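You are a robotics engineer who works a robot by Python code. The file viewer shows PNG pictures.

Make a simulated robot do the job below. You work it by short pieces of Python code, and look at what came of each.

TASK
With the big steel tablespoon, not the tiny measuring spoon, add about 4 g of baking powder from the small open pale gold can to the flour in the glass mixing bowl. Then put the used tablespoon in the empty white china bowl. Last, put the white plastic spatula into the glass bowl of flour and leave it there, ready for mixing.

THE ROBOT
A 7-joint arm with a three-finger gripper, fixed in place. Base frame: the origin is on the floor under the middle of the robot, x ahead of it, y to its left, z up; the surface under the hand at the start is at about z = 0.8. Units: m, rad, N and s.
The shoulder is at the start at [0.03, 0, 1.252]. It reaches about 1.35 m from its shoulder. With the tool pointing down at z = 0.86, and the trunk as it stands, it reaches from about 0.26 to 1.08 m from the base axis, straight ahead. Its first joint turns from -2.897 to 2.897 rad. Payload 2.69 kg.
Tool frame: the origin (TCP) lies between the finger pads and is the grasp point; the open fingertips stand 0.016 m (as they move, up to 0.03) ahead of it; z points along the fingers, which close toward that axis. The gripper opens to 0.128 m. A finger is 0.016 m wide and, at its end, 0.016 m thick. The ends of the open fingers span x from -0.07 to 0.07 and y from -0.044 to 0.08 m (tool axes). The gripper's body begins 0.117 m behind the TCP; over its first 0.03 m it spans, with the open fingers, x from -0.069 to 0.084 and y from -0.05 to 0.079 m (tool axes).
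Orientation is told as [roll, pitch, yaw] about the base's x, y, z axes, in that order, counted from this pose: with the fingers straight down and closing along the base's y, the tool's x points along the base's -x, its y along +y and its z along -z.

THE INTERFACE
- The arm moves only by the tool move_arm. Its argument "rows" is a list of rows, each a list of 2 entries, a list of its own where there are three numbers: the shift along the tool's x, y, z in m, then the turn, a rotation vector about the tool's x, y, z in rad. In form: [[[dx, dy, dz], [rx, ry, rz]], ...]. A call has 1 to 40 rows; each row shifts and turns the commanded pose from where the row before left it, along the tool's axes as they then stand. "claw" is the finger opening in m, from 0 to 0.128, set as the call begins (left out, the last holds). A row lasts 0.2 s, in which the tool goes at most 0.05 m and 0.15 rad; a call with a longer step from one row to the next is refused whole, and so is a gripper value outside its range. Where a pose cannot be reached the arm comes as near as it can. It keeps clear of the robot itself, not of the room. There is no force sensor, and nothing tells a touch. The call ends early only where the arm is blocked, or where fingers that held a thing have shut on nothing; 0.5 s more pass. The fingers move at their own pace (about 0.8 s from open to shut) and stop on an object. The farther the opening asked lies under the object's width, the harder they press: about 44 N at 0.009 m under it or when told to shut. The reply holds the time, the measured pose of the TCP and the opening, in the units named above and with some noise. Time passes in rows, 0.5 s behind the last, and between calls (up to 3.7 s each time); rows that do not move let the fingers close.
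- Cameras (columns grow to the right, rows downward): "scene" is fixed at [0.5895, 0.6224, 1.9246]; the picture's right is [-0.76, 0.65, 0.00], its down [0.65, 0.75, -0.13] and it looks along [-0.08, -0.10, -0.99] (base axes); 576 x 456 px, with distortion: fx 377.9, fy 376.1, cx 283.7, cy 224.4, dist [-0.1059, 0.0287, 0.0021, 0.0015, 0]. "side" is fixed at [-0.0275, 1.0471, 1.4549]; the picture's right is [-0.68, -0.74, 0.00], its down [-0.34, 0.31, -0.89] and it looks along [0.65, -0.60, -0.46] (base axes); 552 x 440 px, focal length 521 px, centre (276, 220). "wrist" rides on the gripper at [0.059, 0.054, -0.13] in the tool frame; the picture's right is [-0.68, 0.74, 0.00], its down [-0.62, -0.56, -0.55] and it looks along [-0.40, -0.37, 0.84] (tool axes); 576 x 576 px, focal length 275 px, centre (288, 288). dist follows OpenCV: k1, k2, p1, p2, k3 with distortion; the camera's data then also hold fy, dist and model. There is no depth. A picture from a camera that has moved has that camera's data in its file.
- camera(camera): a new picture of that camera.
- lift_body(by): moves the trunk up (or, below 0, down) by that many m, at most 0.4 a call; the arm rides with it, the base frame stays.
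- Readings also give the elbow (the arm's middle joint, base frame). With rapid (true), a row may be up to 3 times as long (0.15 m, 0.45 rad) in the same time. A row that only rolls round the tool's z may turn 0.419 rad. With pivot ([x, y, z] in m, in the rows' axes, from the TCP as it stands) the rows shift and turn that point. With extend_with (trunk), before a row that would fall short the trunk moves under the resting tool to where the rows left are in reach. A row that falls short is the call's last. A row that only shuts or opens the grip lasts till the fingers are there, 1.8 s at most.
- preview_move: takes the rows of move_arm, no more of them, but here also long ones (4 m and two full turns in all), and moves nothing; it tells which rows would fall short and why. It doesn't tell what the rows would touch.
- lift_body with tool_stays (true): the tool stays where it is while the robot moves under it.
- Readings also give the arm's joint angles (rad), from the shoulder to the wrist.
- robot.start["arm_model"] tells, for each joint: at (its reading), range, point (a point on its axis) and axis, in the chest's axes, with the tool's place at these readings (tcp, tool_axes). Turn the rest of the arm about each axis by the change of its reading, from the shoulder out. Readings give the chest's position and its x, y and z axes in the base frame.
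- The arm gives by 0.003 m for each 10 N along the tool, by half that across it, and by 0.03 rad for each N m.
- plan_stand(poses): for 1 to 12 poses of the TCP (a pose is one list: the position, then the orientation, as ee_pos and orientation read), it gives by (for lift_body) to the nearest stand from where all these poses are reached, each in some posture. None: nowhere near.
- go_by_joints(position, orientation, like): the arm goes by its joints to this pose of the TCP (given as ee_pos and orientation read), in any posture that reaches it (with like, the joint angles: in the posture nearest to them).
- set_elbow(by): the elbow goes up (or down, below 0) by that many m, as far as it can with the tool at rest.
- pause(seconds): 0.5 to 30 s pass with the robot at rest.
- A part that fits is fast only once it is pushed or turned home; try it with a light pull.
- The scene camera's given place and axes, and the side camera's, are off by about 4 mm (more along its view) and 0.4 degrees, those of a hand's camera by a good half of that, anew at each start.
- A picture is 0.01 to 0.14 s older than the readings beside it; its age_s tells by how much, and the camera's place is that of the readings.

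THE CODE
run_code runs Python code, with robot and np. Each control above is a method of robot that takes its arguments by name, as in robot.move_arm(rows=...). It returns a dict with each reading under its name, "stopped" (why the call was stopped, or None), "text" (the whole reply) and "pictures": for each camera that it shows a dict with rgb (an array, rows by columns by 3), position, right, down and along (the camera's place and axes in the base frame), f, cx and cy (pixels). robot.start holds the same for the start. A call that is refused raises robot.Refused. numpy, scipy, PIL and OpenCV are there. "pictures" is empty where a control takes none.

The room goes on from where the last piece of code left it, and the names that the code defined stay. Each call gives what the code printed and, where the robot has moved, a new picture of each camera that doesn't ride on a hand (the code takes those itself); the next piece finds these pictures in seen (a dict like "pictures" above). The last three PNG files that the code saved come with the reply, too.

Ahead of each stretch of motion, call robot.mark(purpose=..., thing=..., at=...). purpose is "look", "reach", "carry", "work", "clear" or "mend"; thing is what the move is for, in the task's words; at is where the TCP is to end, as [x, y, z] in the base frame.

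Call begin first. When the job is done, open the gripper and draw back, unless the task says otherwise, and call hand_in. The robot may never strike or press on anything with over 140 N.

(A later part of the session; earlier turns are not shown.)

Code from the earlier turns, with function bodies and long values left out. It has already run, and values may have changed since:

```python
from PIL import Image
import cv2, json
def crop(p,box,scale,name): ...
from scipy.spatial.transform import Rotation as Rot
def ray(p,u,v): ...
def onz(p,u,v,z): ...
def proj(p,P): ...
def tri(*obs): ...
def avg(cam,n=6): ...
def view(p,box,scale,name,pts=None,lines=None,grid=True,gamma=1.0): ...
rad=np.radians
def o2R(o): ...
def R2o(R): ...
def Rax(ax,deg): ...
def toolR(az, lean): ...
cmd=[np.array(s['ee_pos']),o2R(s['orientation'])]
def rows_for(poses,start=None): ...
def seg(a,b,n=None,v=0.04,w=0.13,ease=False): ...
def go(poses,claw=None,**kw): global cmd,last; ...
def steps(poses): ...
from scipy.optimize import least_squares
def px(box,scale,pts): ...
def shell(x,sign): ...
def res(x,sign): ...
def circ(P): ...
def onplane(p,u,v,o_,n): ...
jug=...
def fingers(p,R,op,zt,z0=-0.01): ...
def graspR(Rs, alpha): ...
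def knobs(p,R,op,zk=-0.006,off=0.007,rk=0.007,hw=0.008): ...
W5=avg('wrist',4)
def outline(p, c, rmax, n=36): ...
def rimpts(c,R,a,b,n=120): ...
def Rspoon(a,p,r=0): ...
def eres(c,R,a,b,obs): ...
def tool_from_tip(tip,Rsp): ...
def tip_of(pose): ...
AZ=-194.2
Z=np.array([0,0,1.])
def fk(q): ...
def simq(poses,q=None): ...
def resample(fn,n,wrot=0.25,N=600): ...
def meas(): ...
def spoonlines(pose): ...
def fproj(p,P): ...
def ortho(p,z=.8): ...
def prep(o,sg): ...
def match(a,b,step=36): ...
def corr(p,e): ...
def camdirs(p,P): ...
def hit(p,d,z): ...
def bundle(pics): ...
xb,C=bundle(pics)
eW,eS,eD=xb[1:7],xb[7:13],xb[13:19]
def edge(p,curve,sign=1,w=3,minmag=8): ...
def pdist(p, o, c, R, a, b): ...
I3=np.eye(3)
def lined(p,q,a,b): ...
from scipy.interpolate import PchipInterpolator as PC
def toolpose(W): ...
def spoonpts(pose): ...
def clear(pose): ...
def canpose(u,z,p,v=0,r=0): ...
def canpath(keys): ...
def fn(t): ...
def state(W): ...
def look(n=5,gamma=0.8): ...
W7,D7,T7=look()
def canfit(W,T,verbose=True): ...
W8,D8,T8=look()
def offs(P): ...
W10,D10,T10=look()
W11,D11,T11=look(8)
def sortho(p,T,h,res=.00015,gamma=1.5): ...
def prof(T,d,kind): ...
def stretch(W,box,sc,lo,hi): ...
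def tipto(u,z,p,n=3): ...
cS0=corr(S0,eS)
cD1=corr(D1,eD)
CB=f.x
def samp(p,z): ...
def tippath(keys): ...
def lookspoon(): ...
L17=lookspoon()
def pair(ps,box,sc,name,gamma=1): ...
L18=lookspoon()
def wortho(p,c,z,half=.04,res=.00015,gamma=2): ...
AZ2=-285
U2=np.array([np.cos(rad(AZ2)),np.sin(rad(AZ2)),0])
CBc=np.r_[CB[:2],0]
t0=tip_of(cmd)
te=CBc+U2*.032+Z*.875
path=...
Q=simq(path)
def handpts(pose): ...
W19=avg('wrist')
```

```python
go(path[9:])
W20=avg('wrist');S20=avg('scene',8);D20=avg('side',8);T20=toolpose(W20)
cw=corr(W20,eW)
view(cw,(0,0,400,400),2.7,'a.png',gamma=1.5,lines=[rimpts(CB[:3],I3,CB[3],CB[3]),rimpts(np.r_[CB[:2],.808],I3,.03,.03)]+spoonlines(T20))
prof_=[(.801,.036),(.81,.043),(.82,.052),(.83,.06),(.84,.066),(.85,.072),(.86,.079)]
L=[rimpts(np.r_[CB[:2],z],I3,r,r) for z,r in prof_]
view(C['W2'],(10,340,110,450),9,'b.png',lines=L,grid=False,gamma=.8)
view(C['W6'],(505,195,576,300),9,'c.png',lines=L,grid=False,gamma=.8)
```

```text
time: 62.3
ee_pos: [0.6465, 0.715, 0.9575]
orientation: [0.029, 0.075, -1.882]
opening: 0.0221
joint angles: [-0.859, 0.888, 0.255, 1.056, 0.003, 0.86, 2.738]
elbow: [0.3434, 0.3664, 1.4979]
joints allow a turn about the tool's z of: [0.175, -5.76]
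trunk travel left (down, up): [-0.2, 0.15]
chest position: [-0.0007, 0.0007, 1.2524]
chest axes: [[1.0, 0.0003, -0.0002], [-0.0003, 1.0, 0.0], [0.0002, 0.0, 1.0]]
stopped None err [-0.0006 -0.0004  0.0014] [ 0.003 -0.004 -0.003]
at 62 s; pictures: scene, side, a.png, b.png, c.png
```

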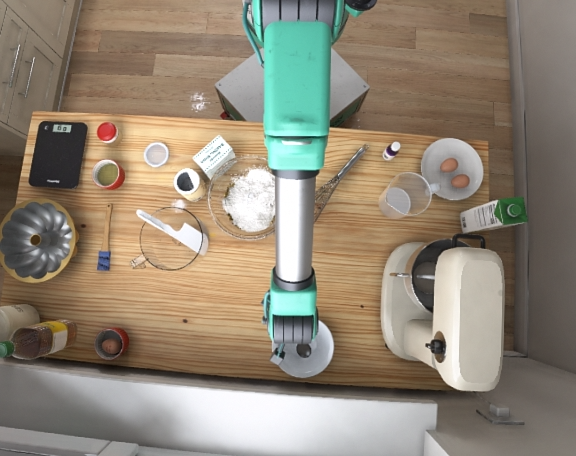

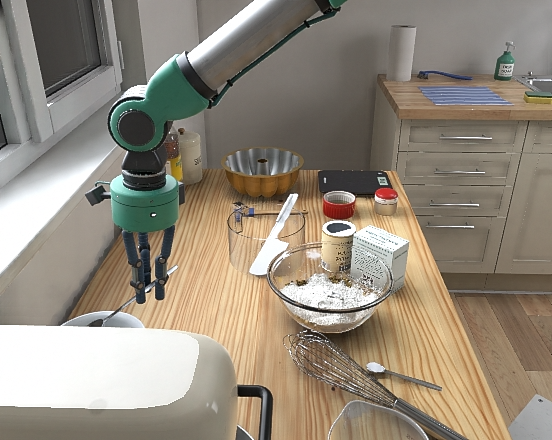

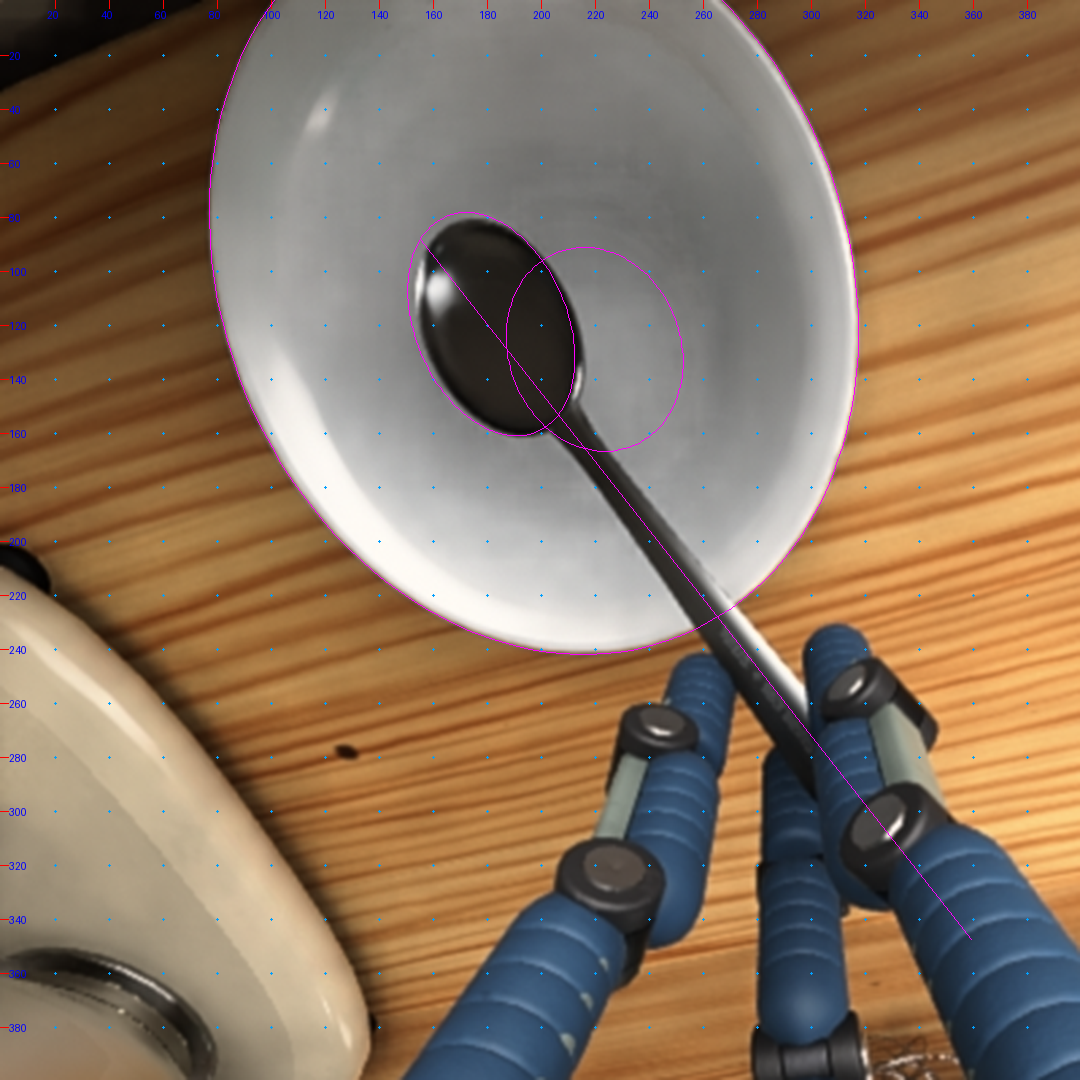

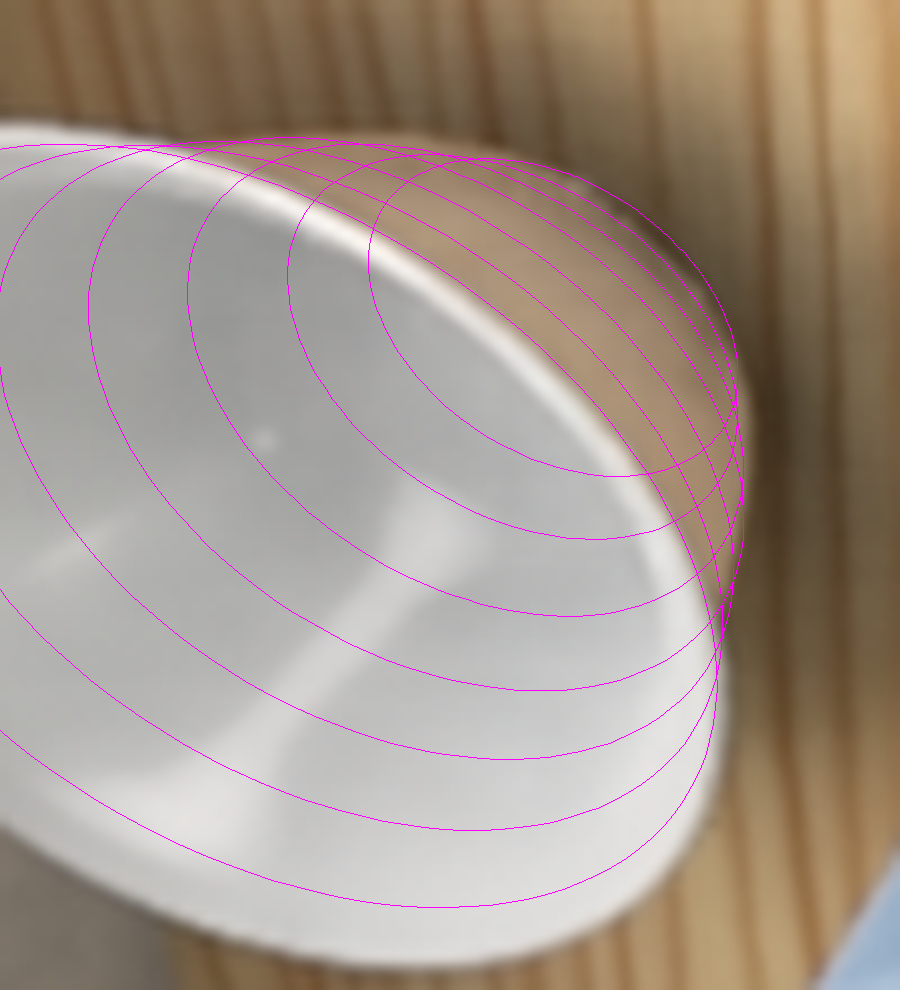

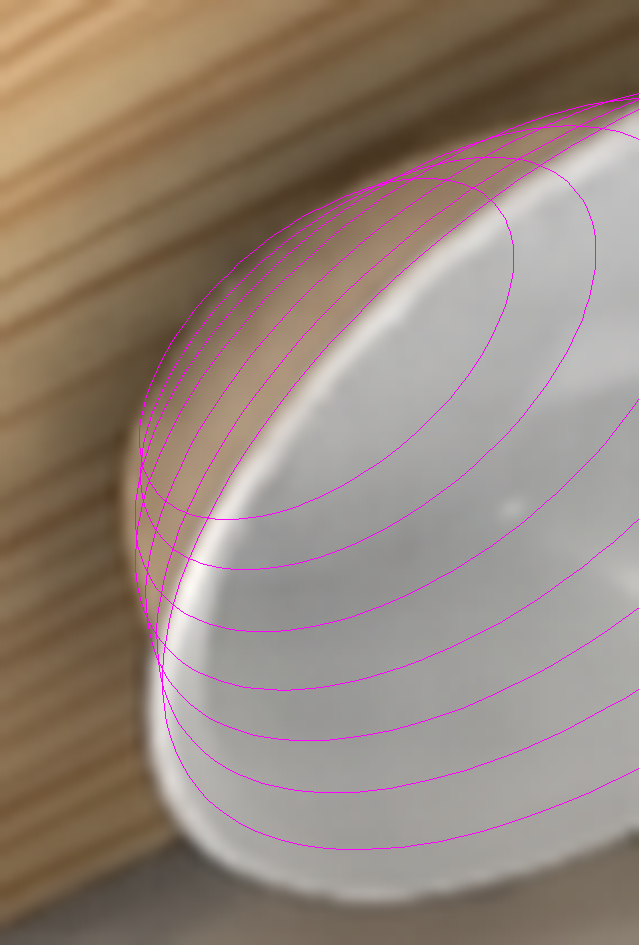

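```python
tg=tool_from_tip(CBc+U2*.04+Z*.8185,Rspoon(AZ2,29.5));print(clear(tg))
robot.mark(purpose='carry',thing='used tablespoon',at=tg[0].tolist())
go(seg(cmd,tg,n=5,ease=True))
W21=avg('wrist',3);view(W21,(50,0,400,350),3,'a.png',gamma=1.5)
go([cmd]*2,claw=0.038)
W22=avg('wrist',3);view(W22,(50,0,400,350),3,'b.png',gamma=1.5)
```

```text
[ 0.3943 -0.5667  0.8166  0.872 ]
time: 63.8
ee_pos: [0.6492, 0.7236, 0.9006]
orientation: [0.026, 0.068, -1.881]
opening: 0.0221
joint angles: [-0.862, 0.972, 0.258, 0.998, 0.002, 0.838, 2.744]
elbow: [0.3545, 0.382, 1.4551]
joints allow a turn about the tool's z of: [0.175, -5.76]
trunk travel left (down, up): [-0.2, 0.15]
chest position: [-0.0009, 0.0008, 1.2524]
chest axes: [[1.0, 0.0003, 0.0], [-0.0003, 1.0, -0.0001], [0.0, 0.0001, 1.0]]
stopped None err [-0.0001 -0.0002 -0.0001] [ 0.005 -0.001 -0.002]
time: 64.7
ee_pos: [0.6494, 0.7238, 0.9001]
orientation: [0.026, 0.068, -1.881]
opening: 0.0386
joint angles: [-0.862, 0.972, 0.258, 0.998, 0.002, 0.838, 2.744]
elbow: [0.3555, 0.3823, 1.4582]
joints allow a turn about the tool's z of: [0.175, -5.76]
trunk travel left (down, up): [-0.2, 0.15]
chest position: [-0.0008, 0.0009, 1.2524]
chest axes: [[1.0, 0.0003, -0.0001], [-0.0003, 1.0, -0.0002], [0.0001, 0.0002, 1.0]]
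stopped None err [ 0.0001  0.     -0.0006] [ 0.005 -0.001 -0.002]
at 65 s; pictures: scene, side, a.png, b.png
```

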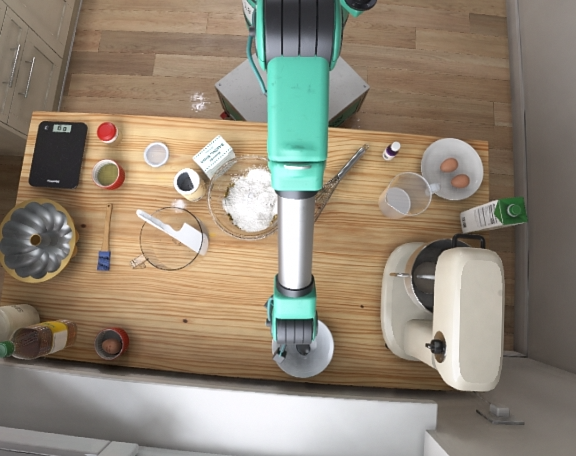

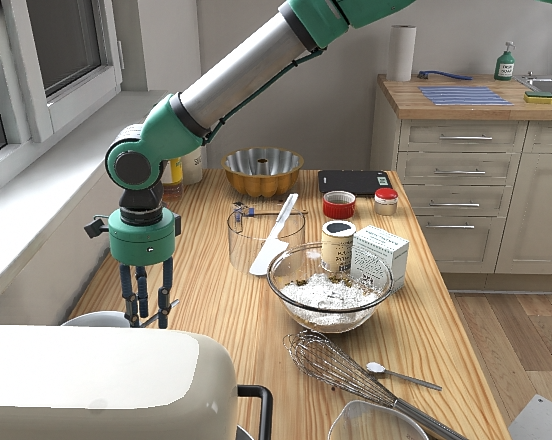

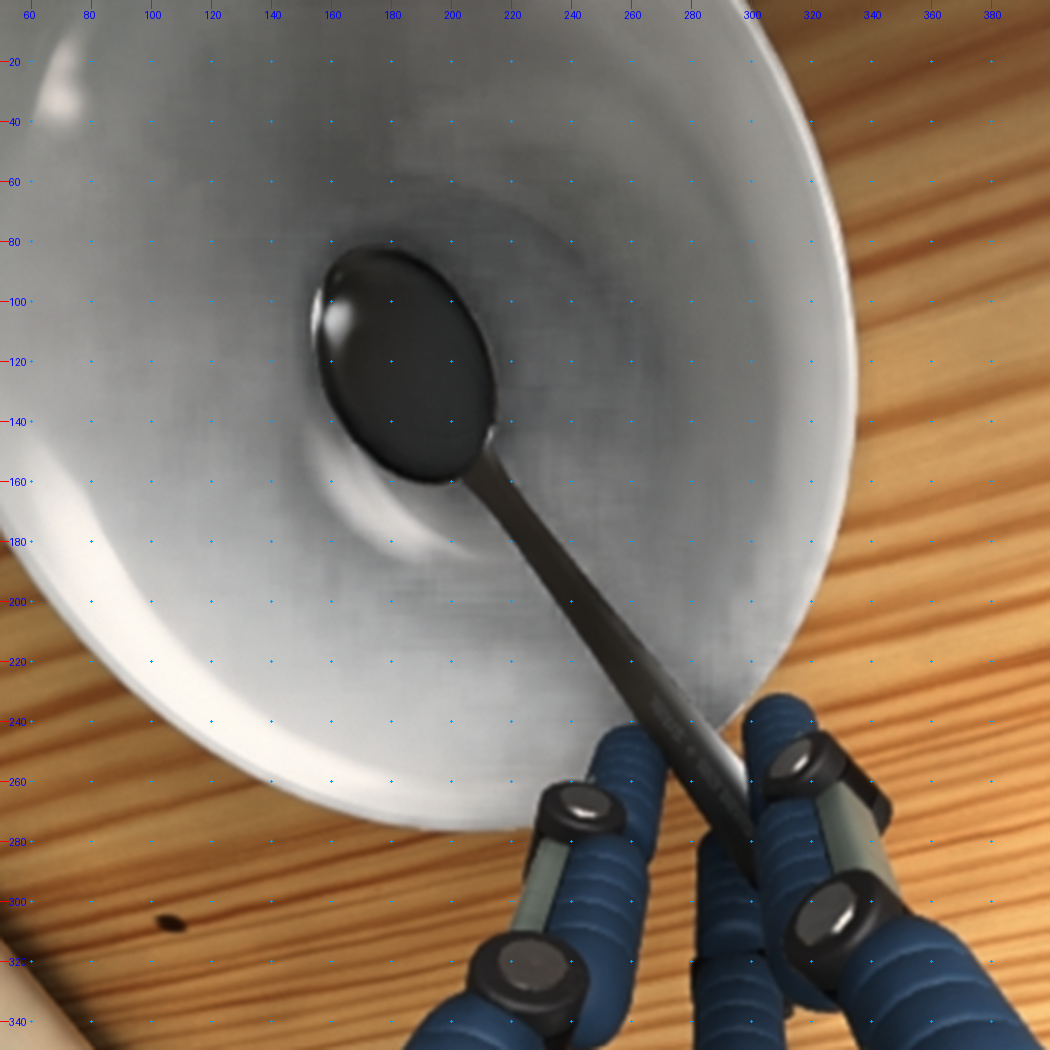

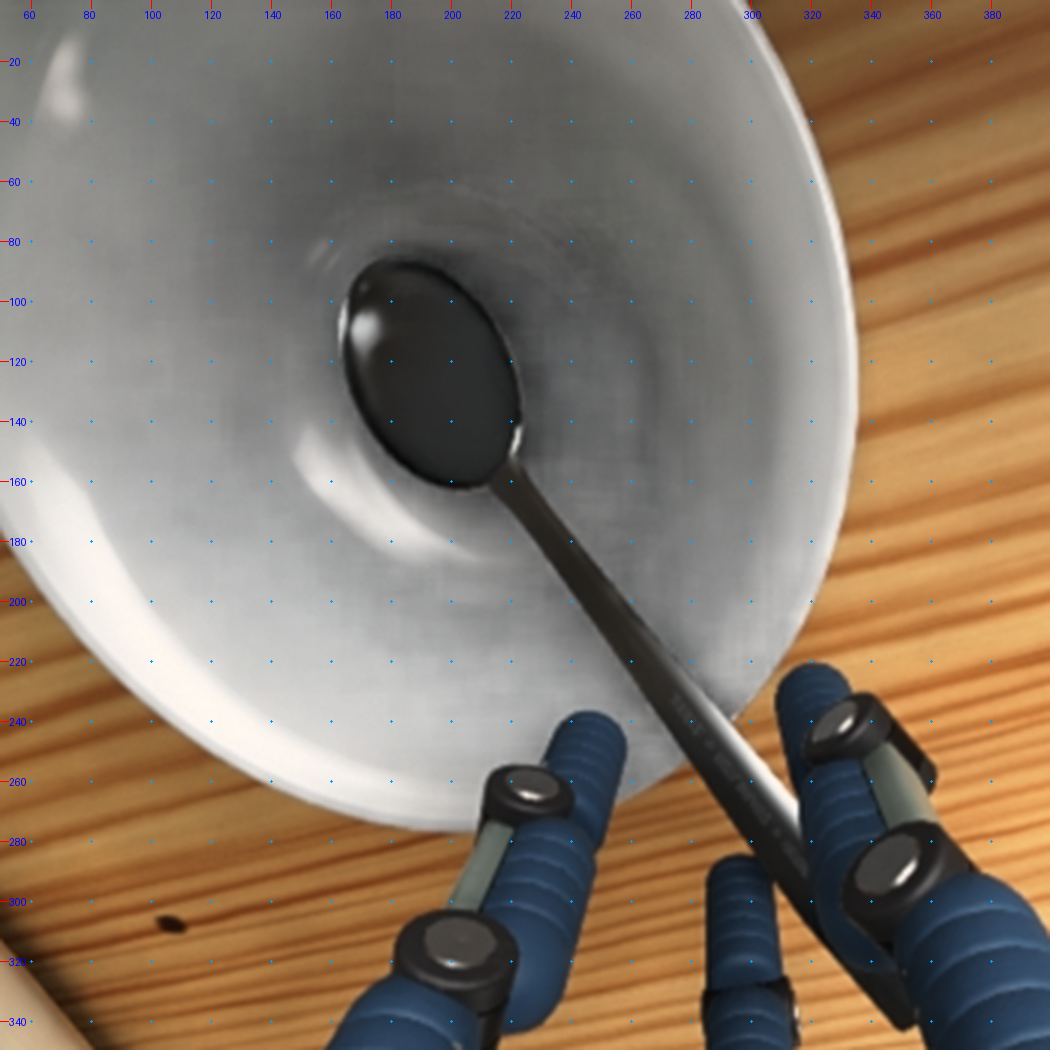

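```python
cA,cB,cC,cE=corr(W7,eW),corr(W10,eW),corr(W5,eW),corr(W11,eW)
cS2,cD2=corr(S20,eS),corr(D20,eD)
def multi(items,name,**kw):
    import os;ims=[]
    for p,box,sc in items: view(p,box,sc,'t1.png',**kw);ims.append(np.array(Image.open('t1.png')))
    h=max(i.shape[0] for i in ims);os.remove('t1.png')
    Image.fromarray(np.hstack([np.pad(i,((0,h-i.shape[0]),(0,0),(0,0))) for i in ims])).save(name)
itA=[(cA,(270,0,340,200),5),(corr(W8,eW),(290,0,390,250),4),(cB,(330,0,450,300),3.6),(cE,(250,0,450,330),3.2)]
multi(itA,'a.png',gamma=3)
multi([(cS2,(125,200,215,262),10),(cD2,(240,185,310,280),9)],'b.png',gamma=2.5)
view(cC,(180,0,460,300),3.5,'c.png',gamma=2.5)
```

```text
at 65 s; pictures: a.png, b.png, c.png
```

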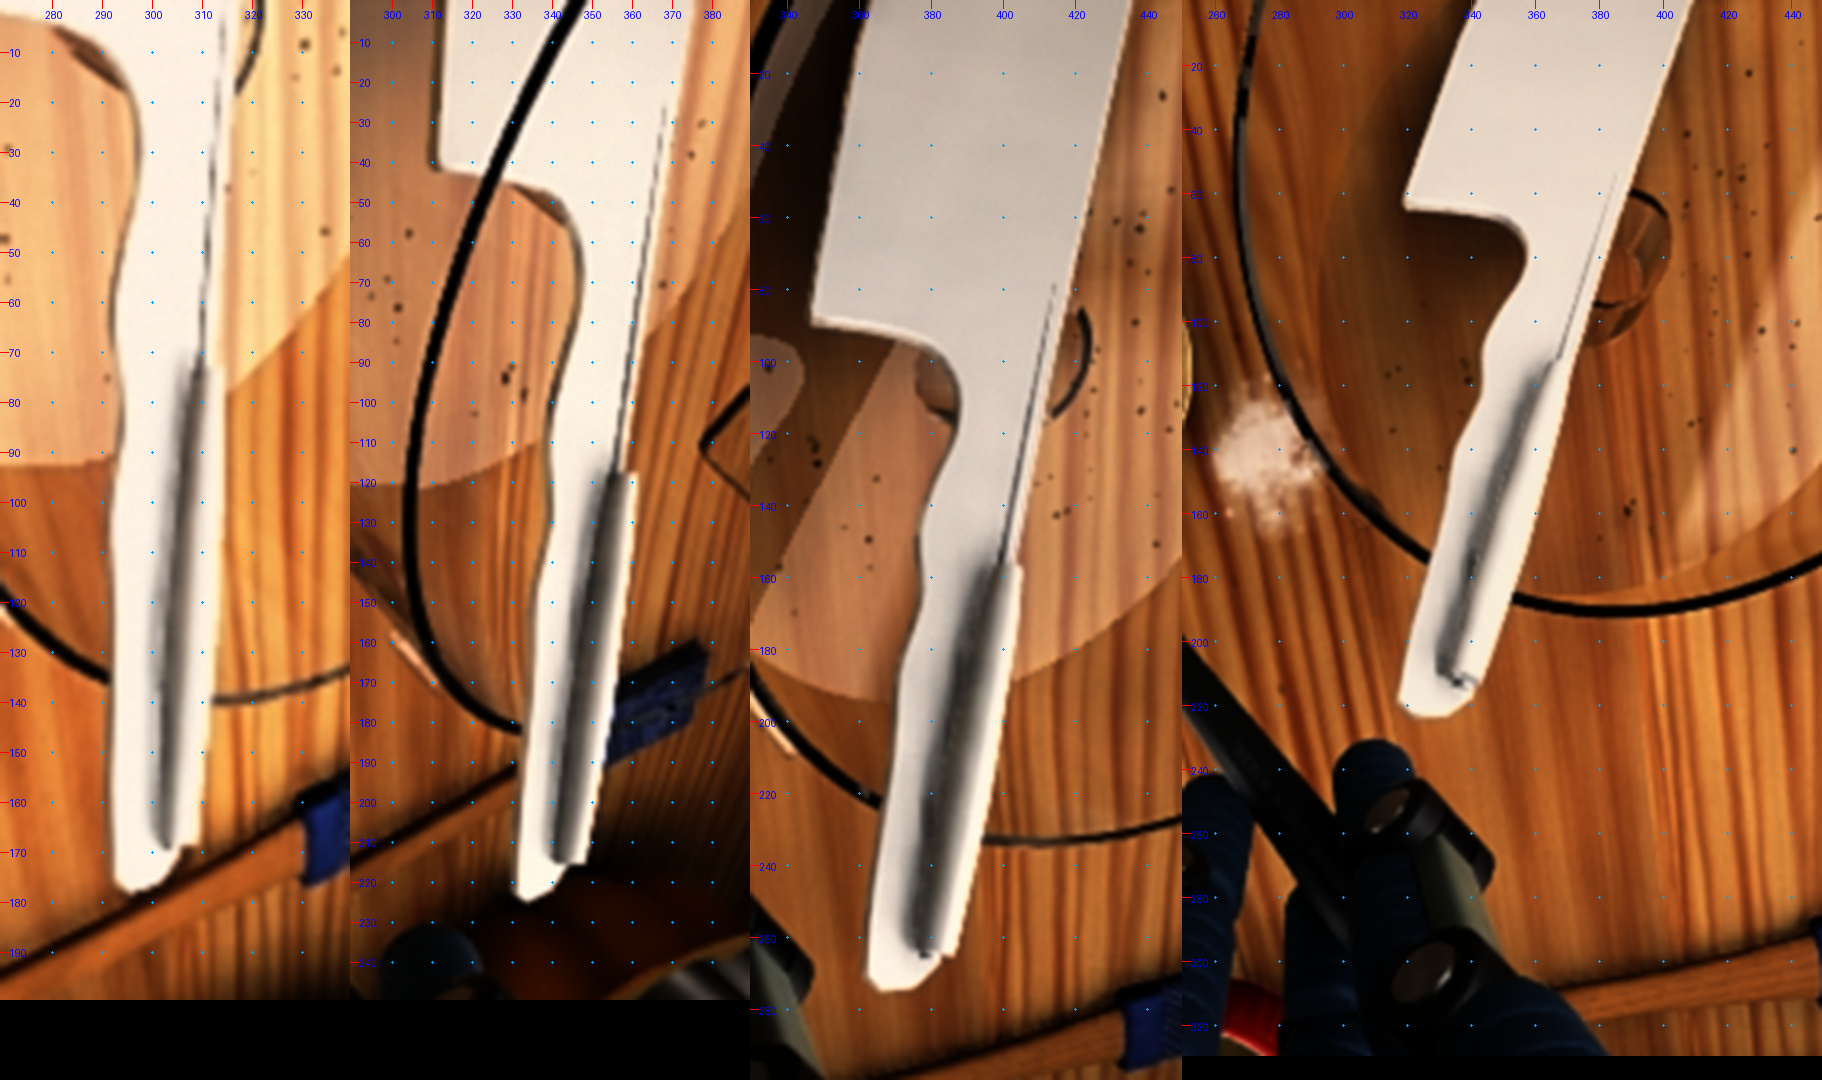

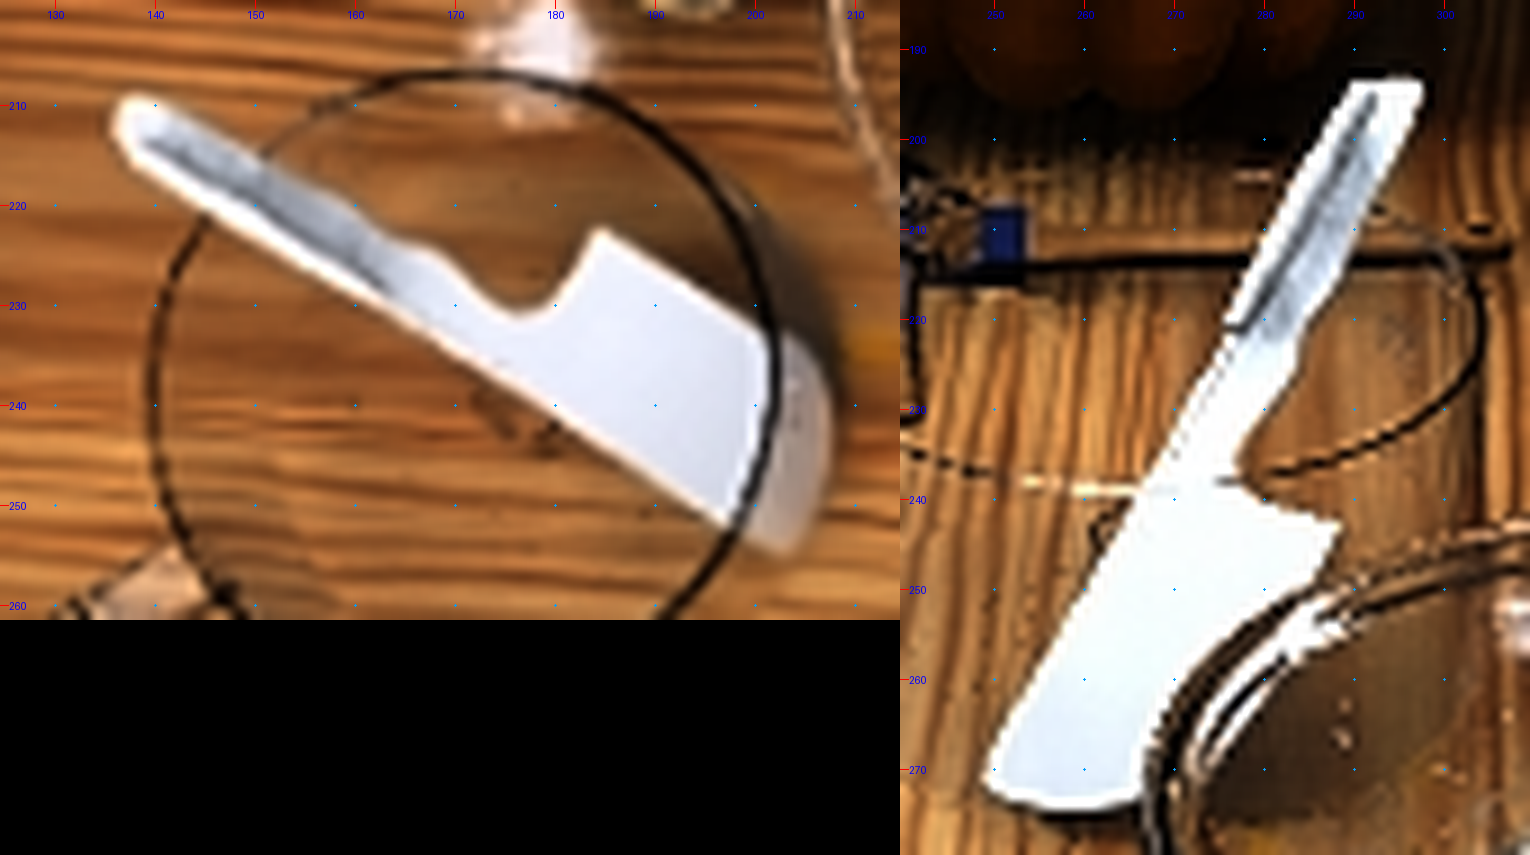

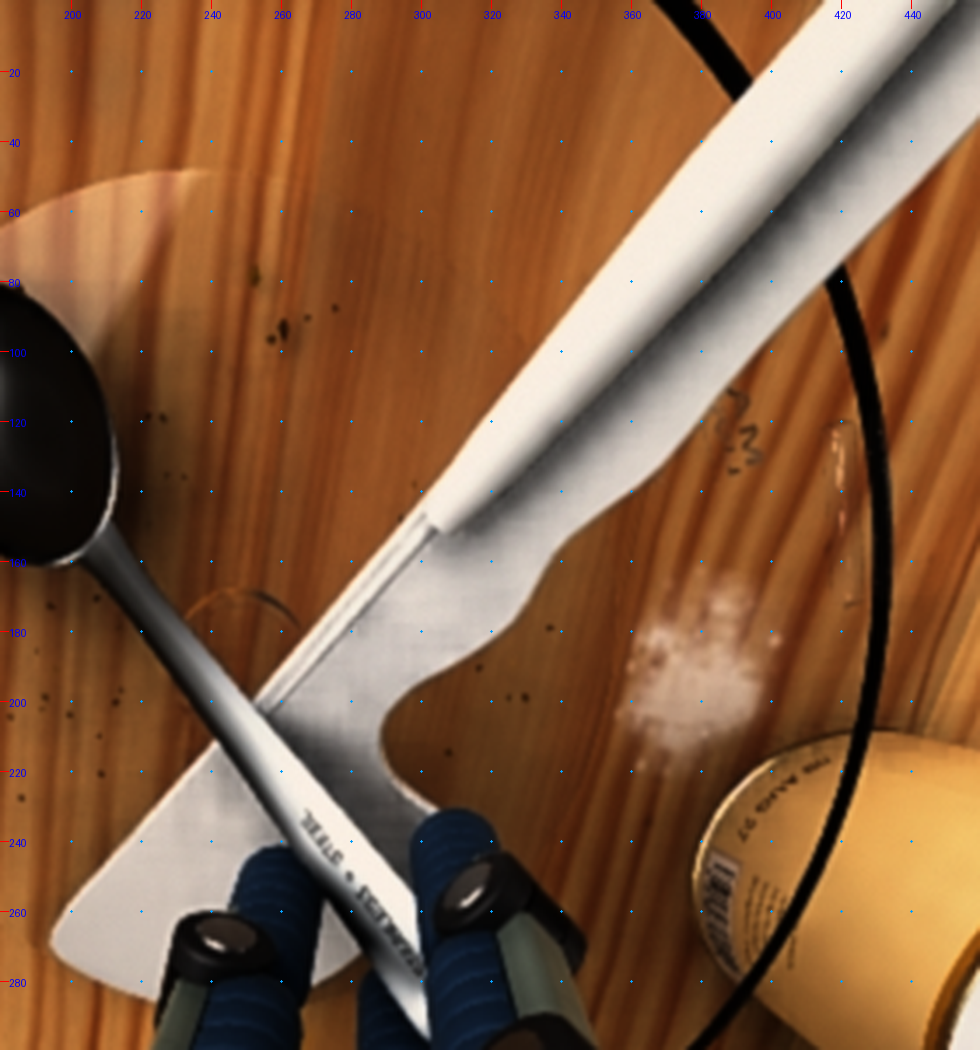

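```python
c8=corr(W8,eW);c19=corr(W19,eW);c17=corr(L17[0],eW)
pts={}
pts['shoulder']=tri((c8,311,42),(cB,346,89.5),(cE,318.5,64.5),(cS2,184.3,222),(cD2,289,242.5))
pts['rib0']=tri((cA,310,73),(c8,355.5,117.5),(cB,399.5,156),(cE,366.5,112),(cC,304,151))
pts['rib1']=tri((cA,305.5,168.5),(c8,344,215),(cB,382.5,265),(cE,338,211.5))
pts['end']=tri((cA,297,178),(c8,334,225),(cB,368,275),(cE,326,223.5),(cS2,136,210.3),(cD2,295.5,193))
pts['corner']=tri((cS2,202.8,254.7),(cD2,248.8,271.5),(cC,194,269),(c19,305.5,158.5))
pts['notch']=tri((cA,297.5,28),(c8,347.5,67),(cB,388,110),(cE,357,80),(cS2,175,231),(cD2,277,235),(cC,290,204))
for k,v in pts.items():print(k,v)
Pp=np.array([v[0] for k,v in pts.items() if k!='rib1']);cen=Pp.mean(0);nS=np.linalg.svd(Pp-cen)[2][2];nS*=np.sign(nS[2]);print(nS,(Pp-cen)@nS)
aS=pts['corner'][0]-pts['rib1'][0];aS-=nS*(aS@nS);aS/=np.linalg.norm(aS);RS=np.stack([aS,np.cross(nS,aS),nS],1)
ES=pts['end'][0]-nS*((pts['end'][0]-cen)@nS);print(ES,Rot.from_matrix(RS).as_euler('ZYX',degrees=True))
def portho(p,h=0,res=.00016,gamma=2.5):
    xs_,ys_=np.meshgrid(np.arange(-.02,.25,res),-np.arange(-.06,.03,res))
    P=np.c_[xs_.ravel(),ys_.ravel(),h+0*xs_.ravel()]@RS.T+ES
    uv=fproj(p,P).astype(np.float32).reshape(*xs_.shape,2)
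    im=np.clip(cv2.remap(np.asarray(p['rgb'],np.float32),uv[...,0],uv[...,1],cv2.INTER_CUBIC),0,255);im=(255*(im/255)**gamma).astype(np.uint8)
    for a_ in np.arange(-.02,.25,.01):
        for b_ in np.arange(-.06,.03,.01): cv2.circle(im,(int((a_+.02)/res),int((b_+.06)/res)),2,(255,0,0) if abs(b_)<1e-6 or abs(a_)<1e-6 else (0,120,255),-1)
    d=(p['position']-ES)@RS-[.04,0,0];print((d/np.linalg.norm(d)).round(2))
    return im[150:]
Image.fromarray(np.vstack([portho(p) for p in (cB,cE,cC)])).save('a.png')
Image.fromarray(np.vstack([portho(p) for p in (c8,cS2,cD2)])).save('b.png')
f=least_squares(lambda x:np.r_[pdist(C['W1'],jug,x[:3],I3,x[3],x[3]),pdist(cS2,np.array([(139.8,237),(202,237),(171,206.8),(171,269.5)]),x[:3],I3,x[3],x[3]),pdist(cD2,np.array([(227.5,222),(304,221),(262,239)]),x[:3],I3,x[3],x[3]),pdist(cE,np.array([(268,50),(285,130),(320,169),(385,190.5),(445,176)]),x[:3],I3,x[3],x[3])],[.76,.35,.9,.087],x_scale=.001);print('jug',f.x,f.cost);JG=f.x
rim=rimpts(JG[:3],I3,JG[3],JG[3],720);Lr=(rim-ES)@RS;print(Lr[(np.abs(Lr[:,1])<.03)&(Lr[:,0]<.1)][::10].round(4))
```

```text
shoulder (array([0.7122, 0.3268, 0.8531]), [0.0005, 0.0007, 0.0004, 0.001, 0.0009])
rib0 (array([0.7671, 0.3122, 0.8794]), [0.0016, 0.0015, 0.0005, 0.0011, 0.0021])
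rib1 (array([0.7886, 0.245 , 0.9222]), [0.0013, 0.0003, 0.0011, 0.0004])
end (array([0.7859, 0.2328, 0.9228]), [0.0017, 0.0011, 0.0003, 0.0011, 0.0009, 0.0013])
corner (array([0.7361, 0.4285, 0.8063]), [0.0005, 0.0021, 0.0013, 0.003])
notch (array([0.7467, 0.3317, 0.8607]), [0.0021, 0.0005, 0.0005, 0.0008, 0.0017, 0.0005, 0.0018])
[-0.25818983  0.44637638  0.85678827] [ 0.00010174  0.00194355 -0.00116809 -0.00077022 -0.00010698]
[0.78559841 0.23332141 0.92380081] [106.10905963  30.29112297  -7.13441807]
[-0.21  0.35  0.91]
[-0.52 -0.1   0.85]
[-0.03 -0.27  0.96]
[0.11 0.66 0.74]
[-0.16 -0.05  0.99]
[0.45 0.34 0.82]
jug [0.76369037 0.35013337 0.89896314 0.0883056 ] 2.7998817937198734
[[ 0.0472  0.0297  0.0025]
 [ 0.0444  0.023  -0.    ]
 [ 0.0421  0.0159 -0.0022]
 [ 0.0403  0.0087 -0.0042]
 [ 0.0391  0.0012 -0.0058]
 [ 0.0385 -0.0063 -0.0071]
 [ 0.0385 -0.014  -0.0081]
 [ 0.039  -0.0217 -0.0087]
 [ 0.0402 -0.0293 -0.009 ]]
at 65 s; pictures: a.png, b.png
```

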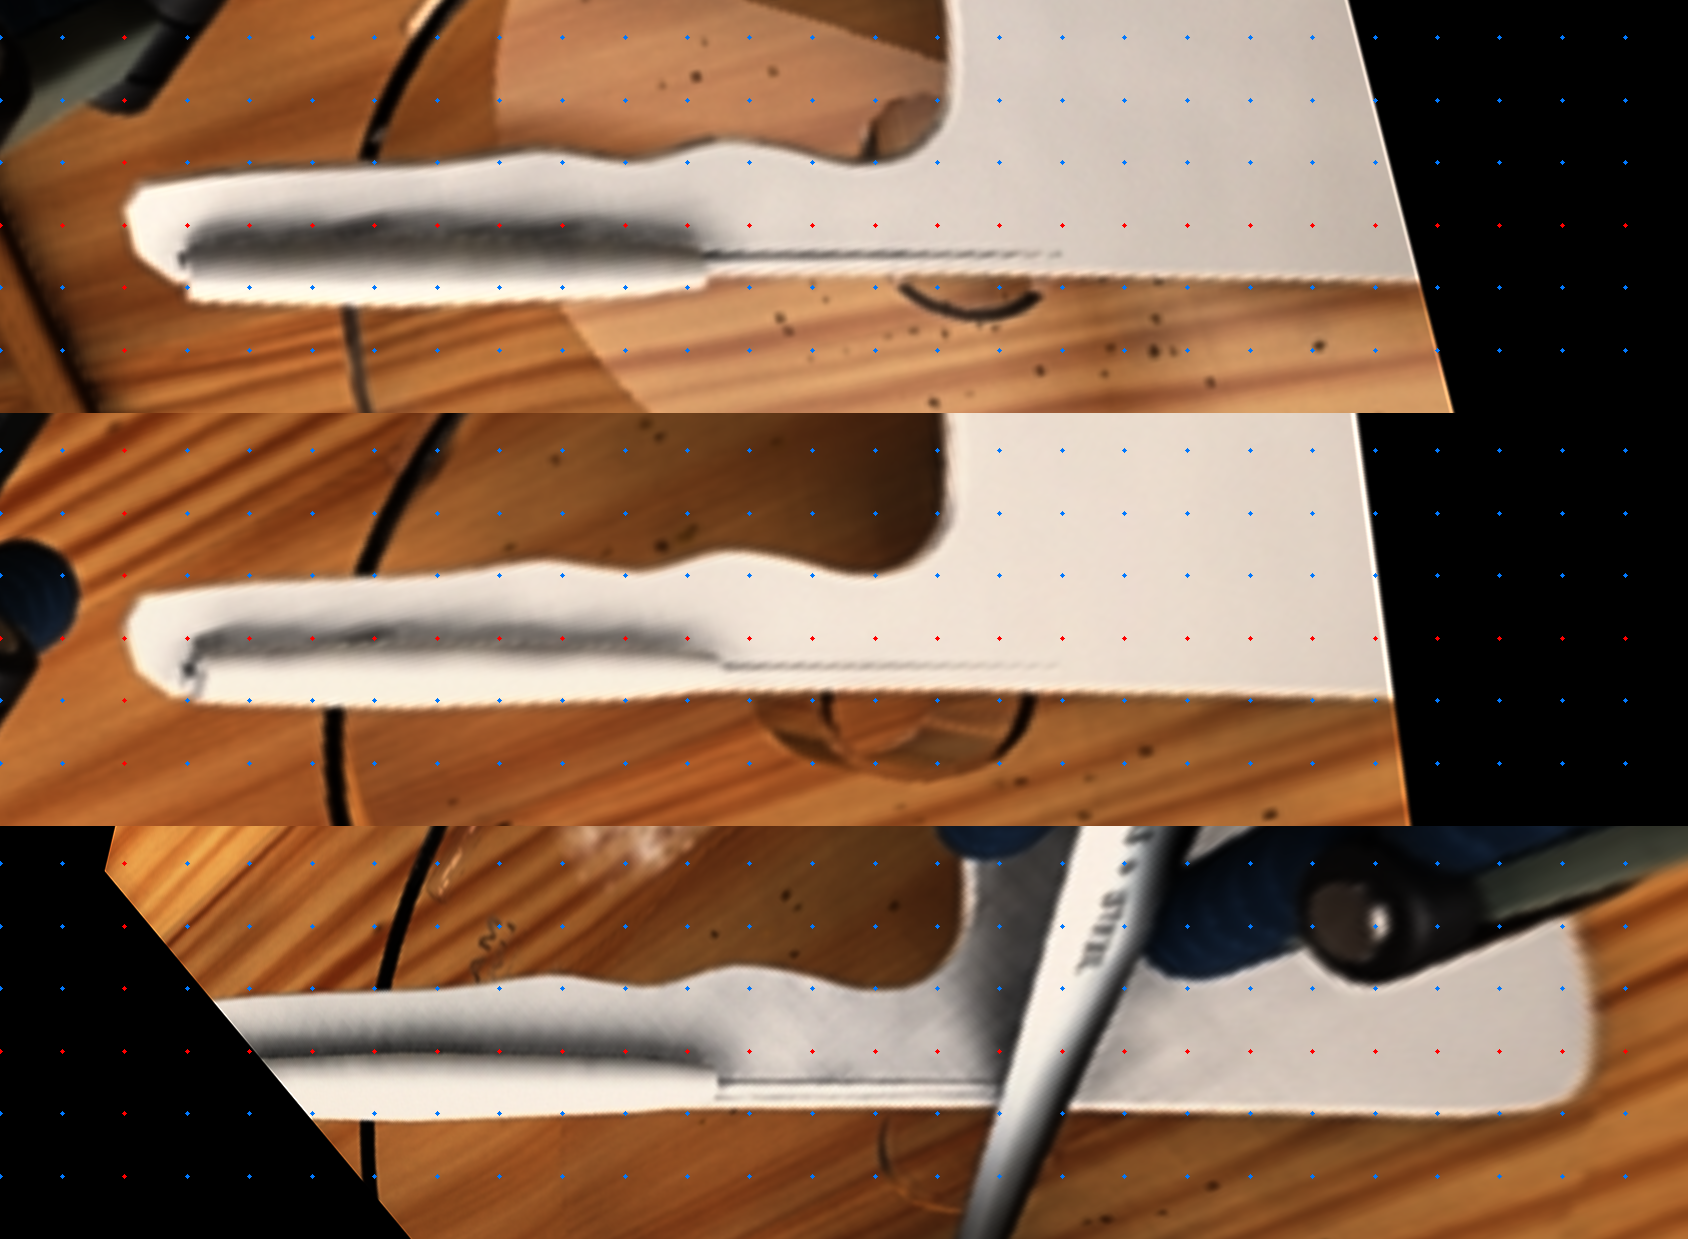

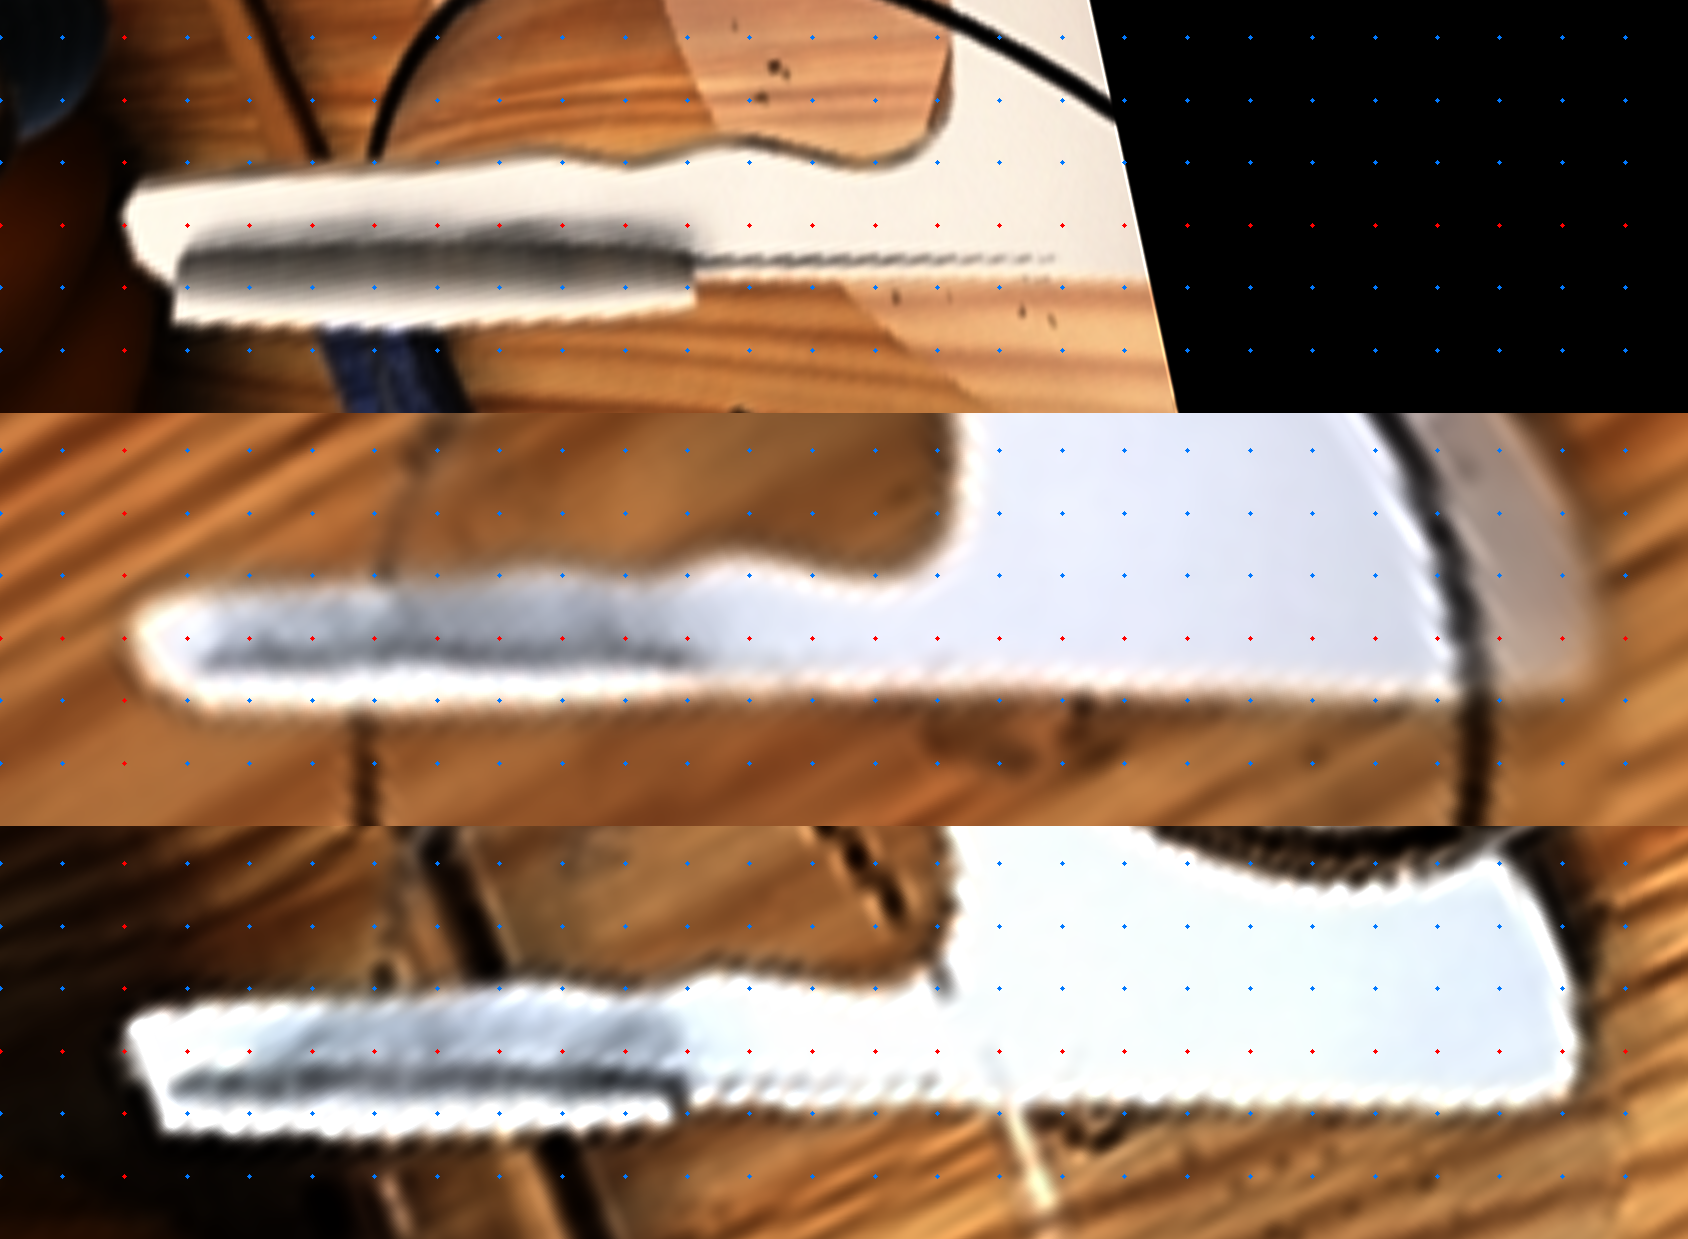

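```python
Rm_=graspR(RS,64)@Rax([0,0,1],180)          # single finger on the wavy edge
G2=ES+RS@[.114,-.006,-.001]-Rm_[:,2]*.009
cands=[Rm_@Rax([0,0,1],a_) for a_ in (0,120,240)]
Rg2=min(cands,key=lambda R:Rot.from_matrix(R@cmd[1].T).magnitude());print(G2,np.degrees(Rot.from_matrix(Rg2@cmd[1].T).as_rotvec()))
Pre2=G2-Rg2[:,2]*.06
def posepath(keys):
    t=np.cumsum([k[0] for k in keys]);R_=keys[0][2]
    f=PC(t,np.array([np.r_[k[1],Rot.from_matrix(k[2]@R_.T).as_rotvec()] for k in keys]))
    return [(f(i)[:3],Rot.from_rotvec(f(i)[3:]).as_matrix()@R_) for i in np.arange(1,t[-1]+.5)]
def mid(Ra,Rb,t): return Rot.from_rotvec(Rot.from_matrix(Rb@Ra.T).as_rotvec()*t).as_matrix()@Ra
p0_,R_=cmd
path=posepath([(0,p0_,R_),(3,p0_+[0,-.002,.06],R_),(3,[.665,.665,.995],mid(R_,Rg2,.15)),(7,[.74,.41,.99],mid(R_,Rg2,.85)),(3,Pre2-Rg2[:,2]*.028+[0,.004,0],Rg2),(2,Pre2,Rg2)])
Q=simq(path)
for q,j in zip(path,Q): print(q[0].round(3),j.round(2))
print(steps(path),robot.preview_move(rows=rows_for(path+[(G2,Rg2)]))['text'])
for op in (.046,.03):
    print(op,[((f_.mean(0)-ES)@RS).round(4) for f_ in fingers(G2,Rg2,op,.027,.009)])
```

```text
[0.7630161  0.32979686 0.87500726] [ -3.0780355   -4.53591111 -22.96575838]
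[0.649 0.724 0.924] [-0.86  0.95  0.25  1.01 -0.    0.87  2.74]
[0.649 0.723 0.944] [-0.86  0.93  0.25  1.02 -0.    0.88  2.74]
[0.649 0.722 0.961] [-0.86  0.91  0.24  1.02 -0.    0.9   2.74]
[0.652 0.712 0.976] [-0.85  0.88  0.24  1.05 -0.    0.9   2.74]
[0.658 0.69  0.989] [-0.83  0.84  0.25  1.09 -0.01  0.89  2.75]
[0.665 0.665 0.995] [-0.81  0.8   0.27  1.13 -0.02  0.87  2.76]
[0.673 0.637 0.995] [-0.79  0.77  0.29  1.17 -0.03  0.85  2.78]
[0.685 0.602 0.995] [-0.75  0.73  0.3   1.21 -0.04  0.82  2.79]
[0.697 0.562 0.994] [-0.71  0.7   0.32  1.26 -0.06  0.79  2.81]
[0.71  0.521 0.993] [-0.67  0.66  0.34  1.3  -0.08  0.76  2.83]
[0.722 0.48  0.993] [-0.63  0.64  0.35  1.34 -0.1   0.73  2.84]
[0.733 0.442 0.991] [-0.59  0.61  0.37  1.37 -0.11  0.71  2.86]
[0.74 0.41 0.99] [-0.55  0.59  0.38  1.39 -0.13  0.69  2.86]
[0.745 0.379 0.985] [-0.52  0.58  0.39  1.42 -0.14  0.67  2.87]
[0.749 0.352 0.974] [-0.48  0.57  0.41  1.44 -0.15  0.64  2.87]
[0.752 0.337 0.962] [-0.47  0.57  0.42  1.44 -0.16  0.62  2.87]
[0.754 0.333 0.949] [-0.46  0.59  0.42  1.44 -0.16  0.6   2.87]
[0.755 0.332 0.934] [-0.46  0.61  0.43  1.43 -0.16  0.58  2.87]
(18, np.float64(0.043454305905153645), np.float64(0.04850936469341254)) every row is in reach
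0.046 [array([ 0.0979, -0.0218, -0.0289]), array([ 0.0901, -0.0218, -0.0127]), array([ 0.1221,  0.0247, -0.0171]), array([ 0.1142,  0.0247, -0.0009]), array([ 0.1462, -0.0218, -0.0053]), array([ 0.1383, -0.0218,  0.0109])]
0.03 [array([ 0.1042, -0.0178, -0.0258]), array([ 0.0963, -0.0178, -0.0096]), array([ 0.1221,  0.0167, -0.0171]), array([ 0.1142,  0.0167, -0.0009]), array([ 0.14  , -0.0178, -0.0084]), array([ 0.1321, -0.0178,  0.0078])]
at 65 s; pictures: scene, side
```

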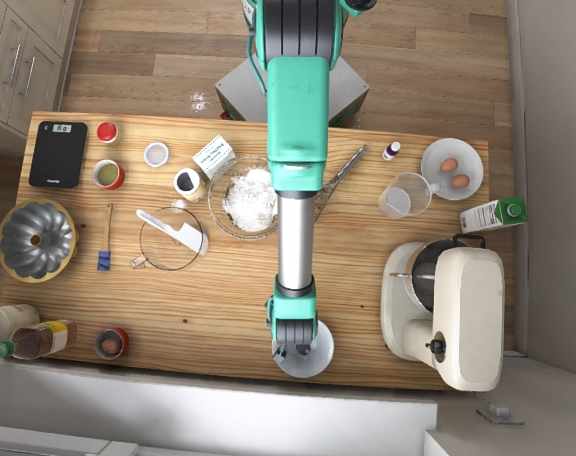

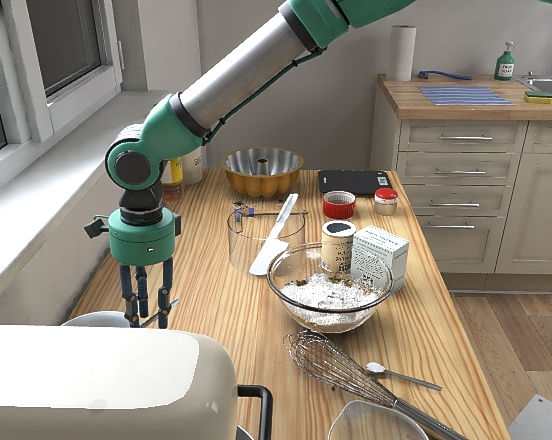

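```python
robot.mark(purpose='clear',thing='used tablespoon',at=path[2][0].tolist())
go(path[:3],claw=0.046)
robot.mark(purpose='reach',thing='white plastic spatula',at=G2.tolist())
go(path[3:])
W23=avg('wrist');S23=avg('scene')
OUT=np.array([(0,0),(.003,.007),(.04,.01),(.068,.0122),(.082,.0108),(.098,.0138),(.118,.0098),(.128,.013),(.132,.02),(.132,.046),(.2,.046),(.222,.033),(.234,.01),(.234,-.004),(.22,-.0098),(.12,-.008),(.093,-.0085),(.04,-.011),(.01,-.01),(0,0)])
OUT=np.c_[OUT,0*OUT[:,0]]
view(corr(W23,eW),(70,60,500,400),2.5,'a.png',gamma=2,lines=[OUT@RS.T+ES,rim]+fingers(G2,Rg2,.046,.009,.009))
view(S23,(255,285,355,390),8,'b.png')
```

```text
time: 65.8
ee_pos: [0.6479, 0.7207, 0.9592]
orientation: [0.028, 0.069, -1.882]
opening: 0.0454
joint angles: [-0.86, 0.904, 0.248, 1.028, 0.002, 0.887, 2.742]
elbow: [0.3442, 0.3674, 1.4962]
joints allow a turn about the tool's z of: [0.175, -5.76]
trunk travel left (down, up): [-0.2, 0.15]
chest position: [-0.0006, 0.001, 1.2524]
chest axes: [[1.0, 0.0003, -0.0002], [-0.0003, 1.0, -0.0002], [0.0002, 0.0002, 1.0]]
stopped None err [-0.0014 -0.0011 -0.0015] [ 0.006 -0.003 -0.003]
time: 69.1
ee_pos: [0.7558, 0.3322, 0.9349]
orientation: [0.122, 0.054, -2.273]
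opening: 0.0454
joint angles: [-0.461, 0.592, 0.454, 1.415, -0.164, 0.586, 2.871]
elbow: [0.4031, 0.1846, 1.5796]
joints allow a turn about the tool's z of: [0.0, -5.76]
trunk travel left (down, up): [-0.2, 0.15]
chest position: [0.0006, 0.0001, 1.2528]
chest axes: [[1.0, 0.0003, -0.0004], [-0.0003, 1.0, -0.0003], [0.0004, 0.0003, 1.0]]
stopped None err [0.0004 0.0002 0.0004] [-0.    -0.     0.002]
at 69 s; pictures: scene, side, a.png, b.png
```

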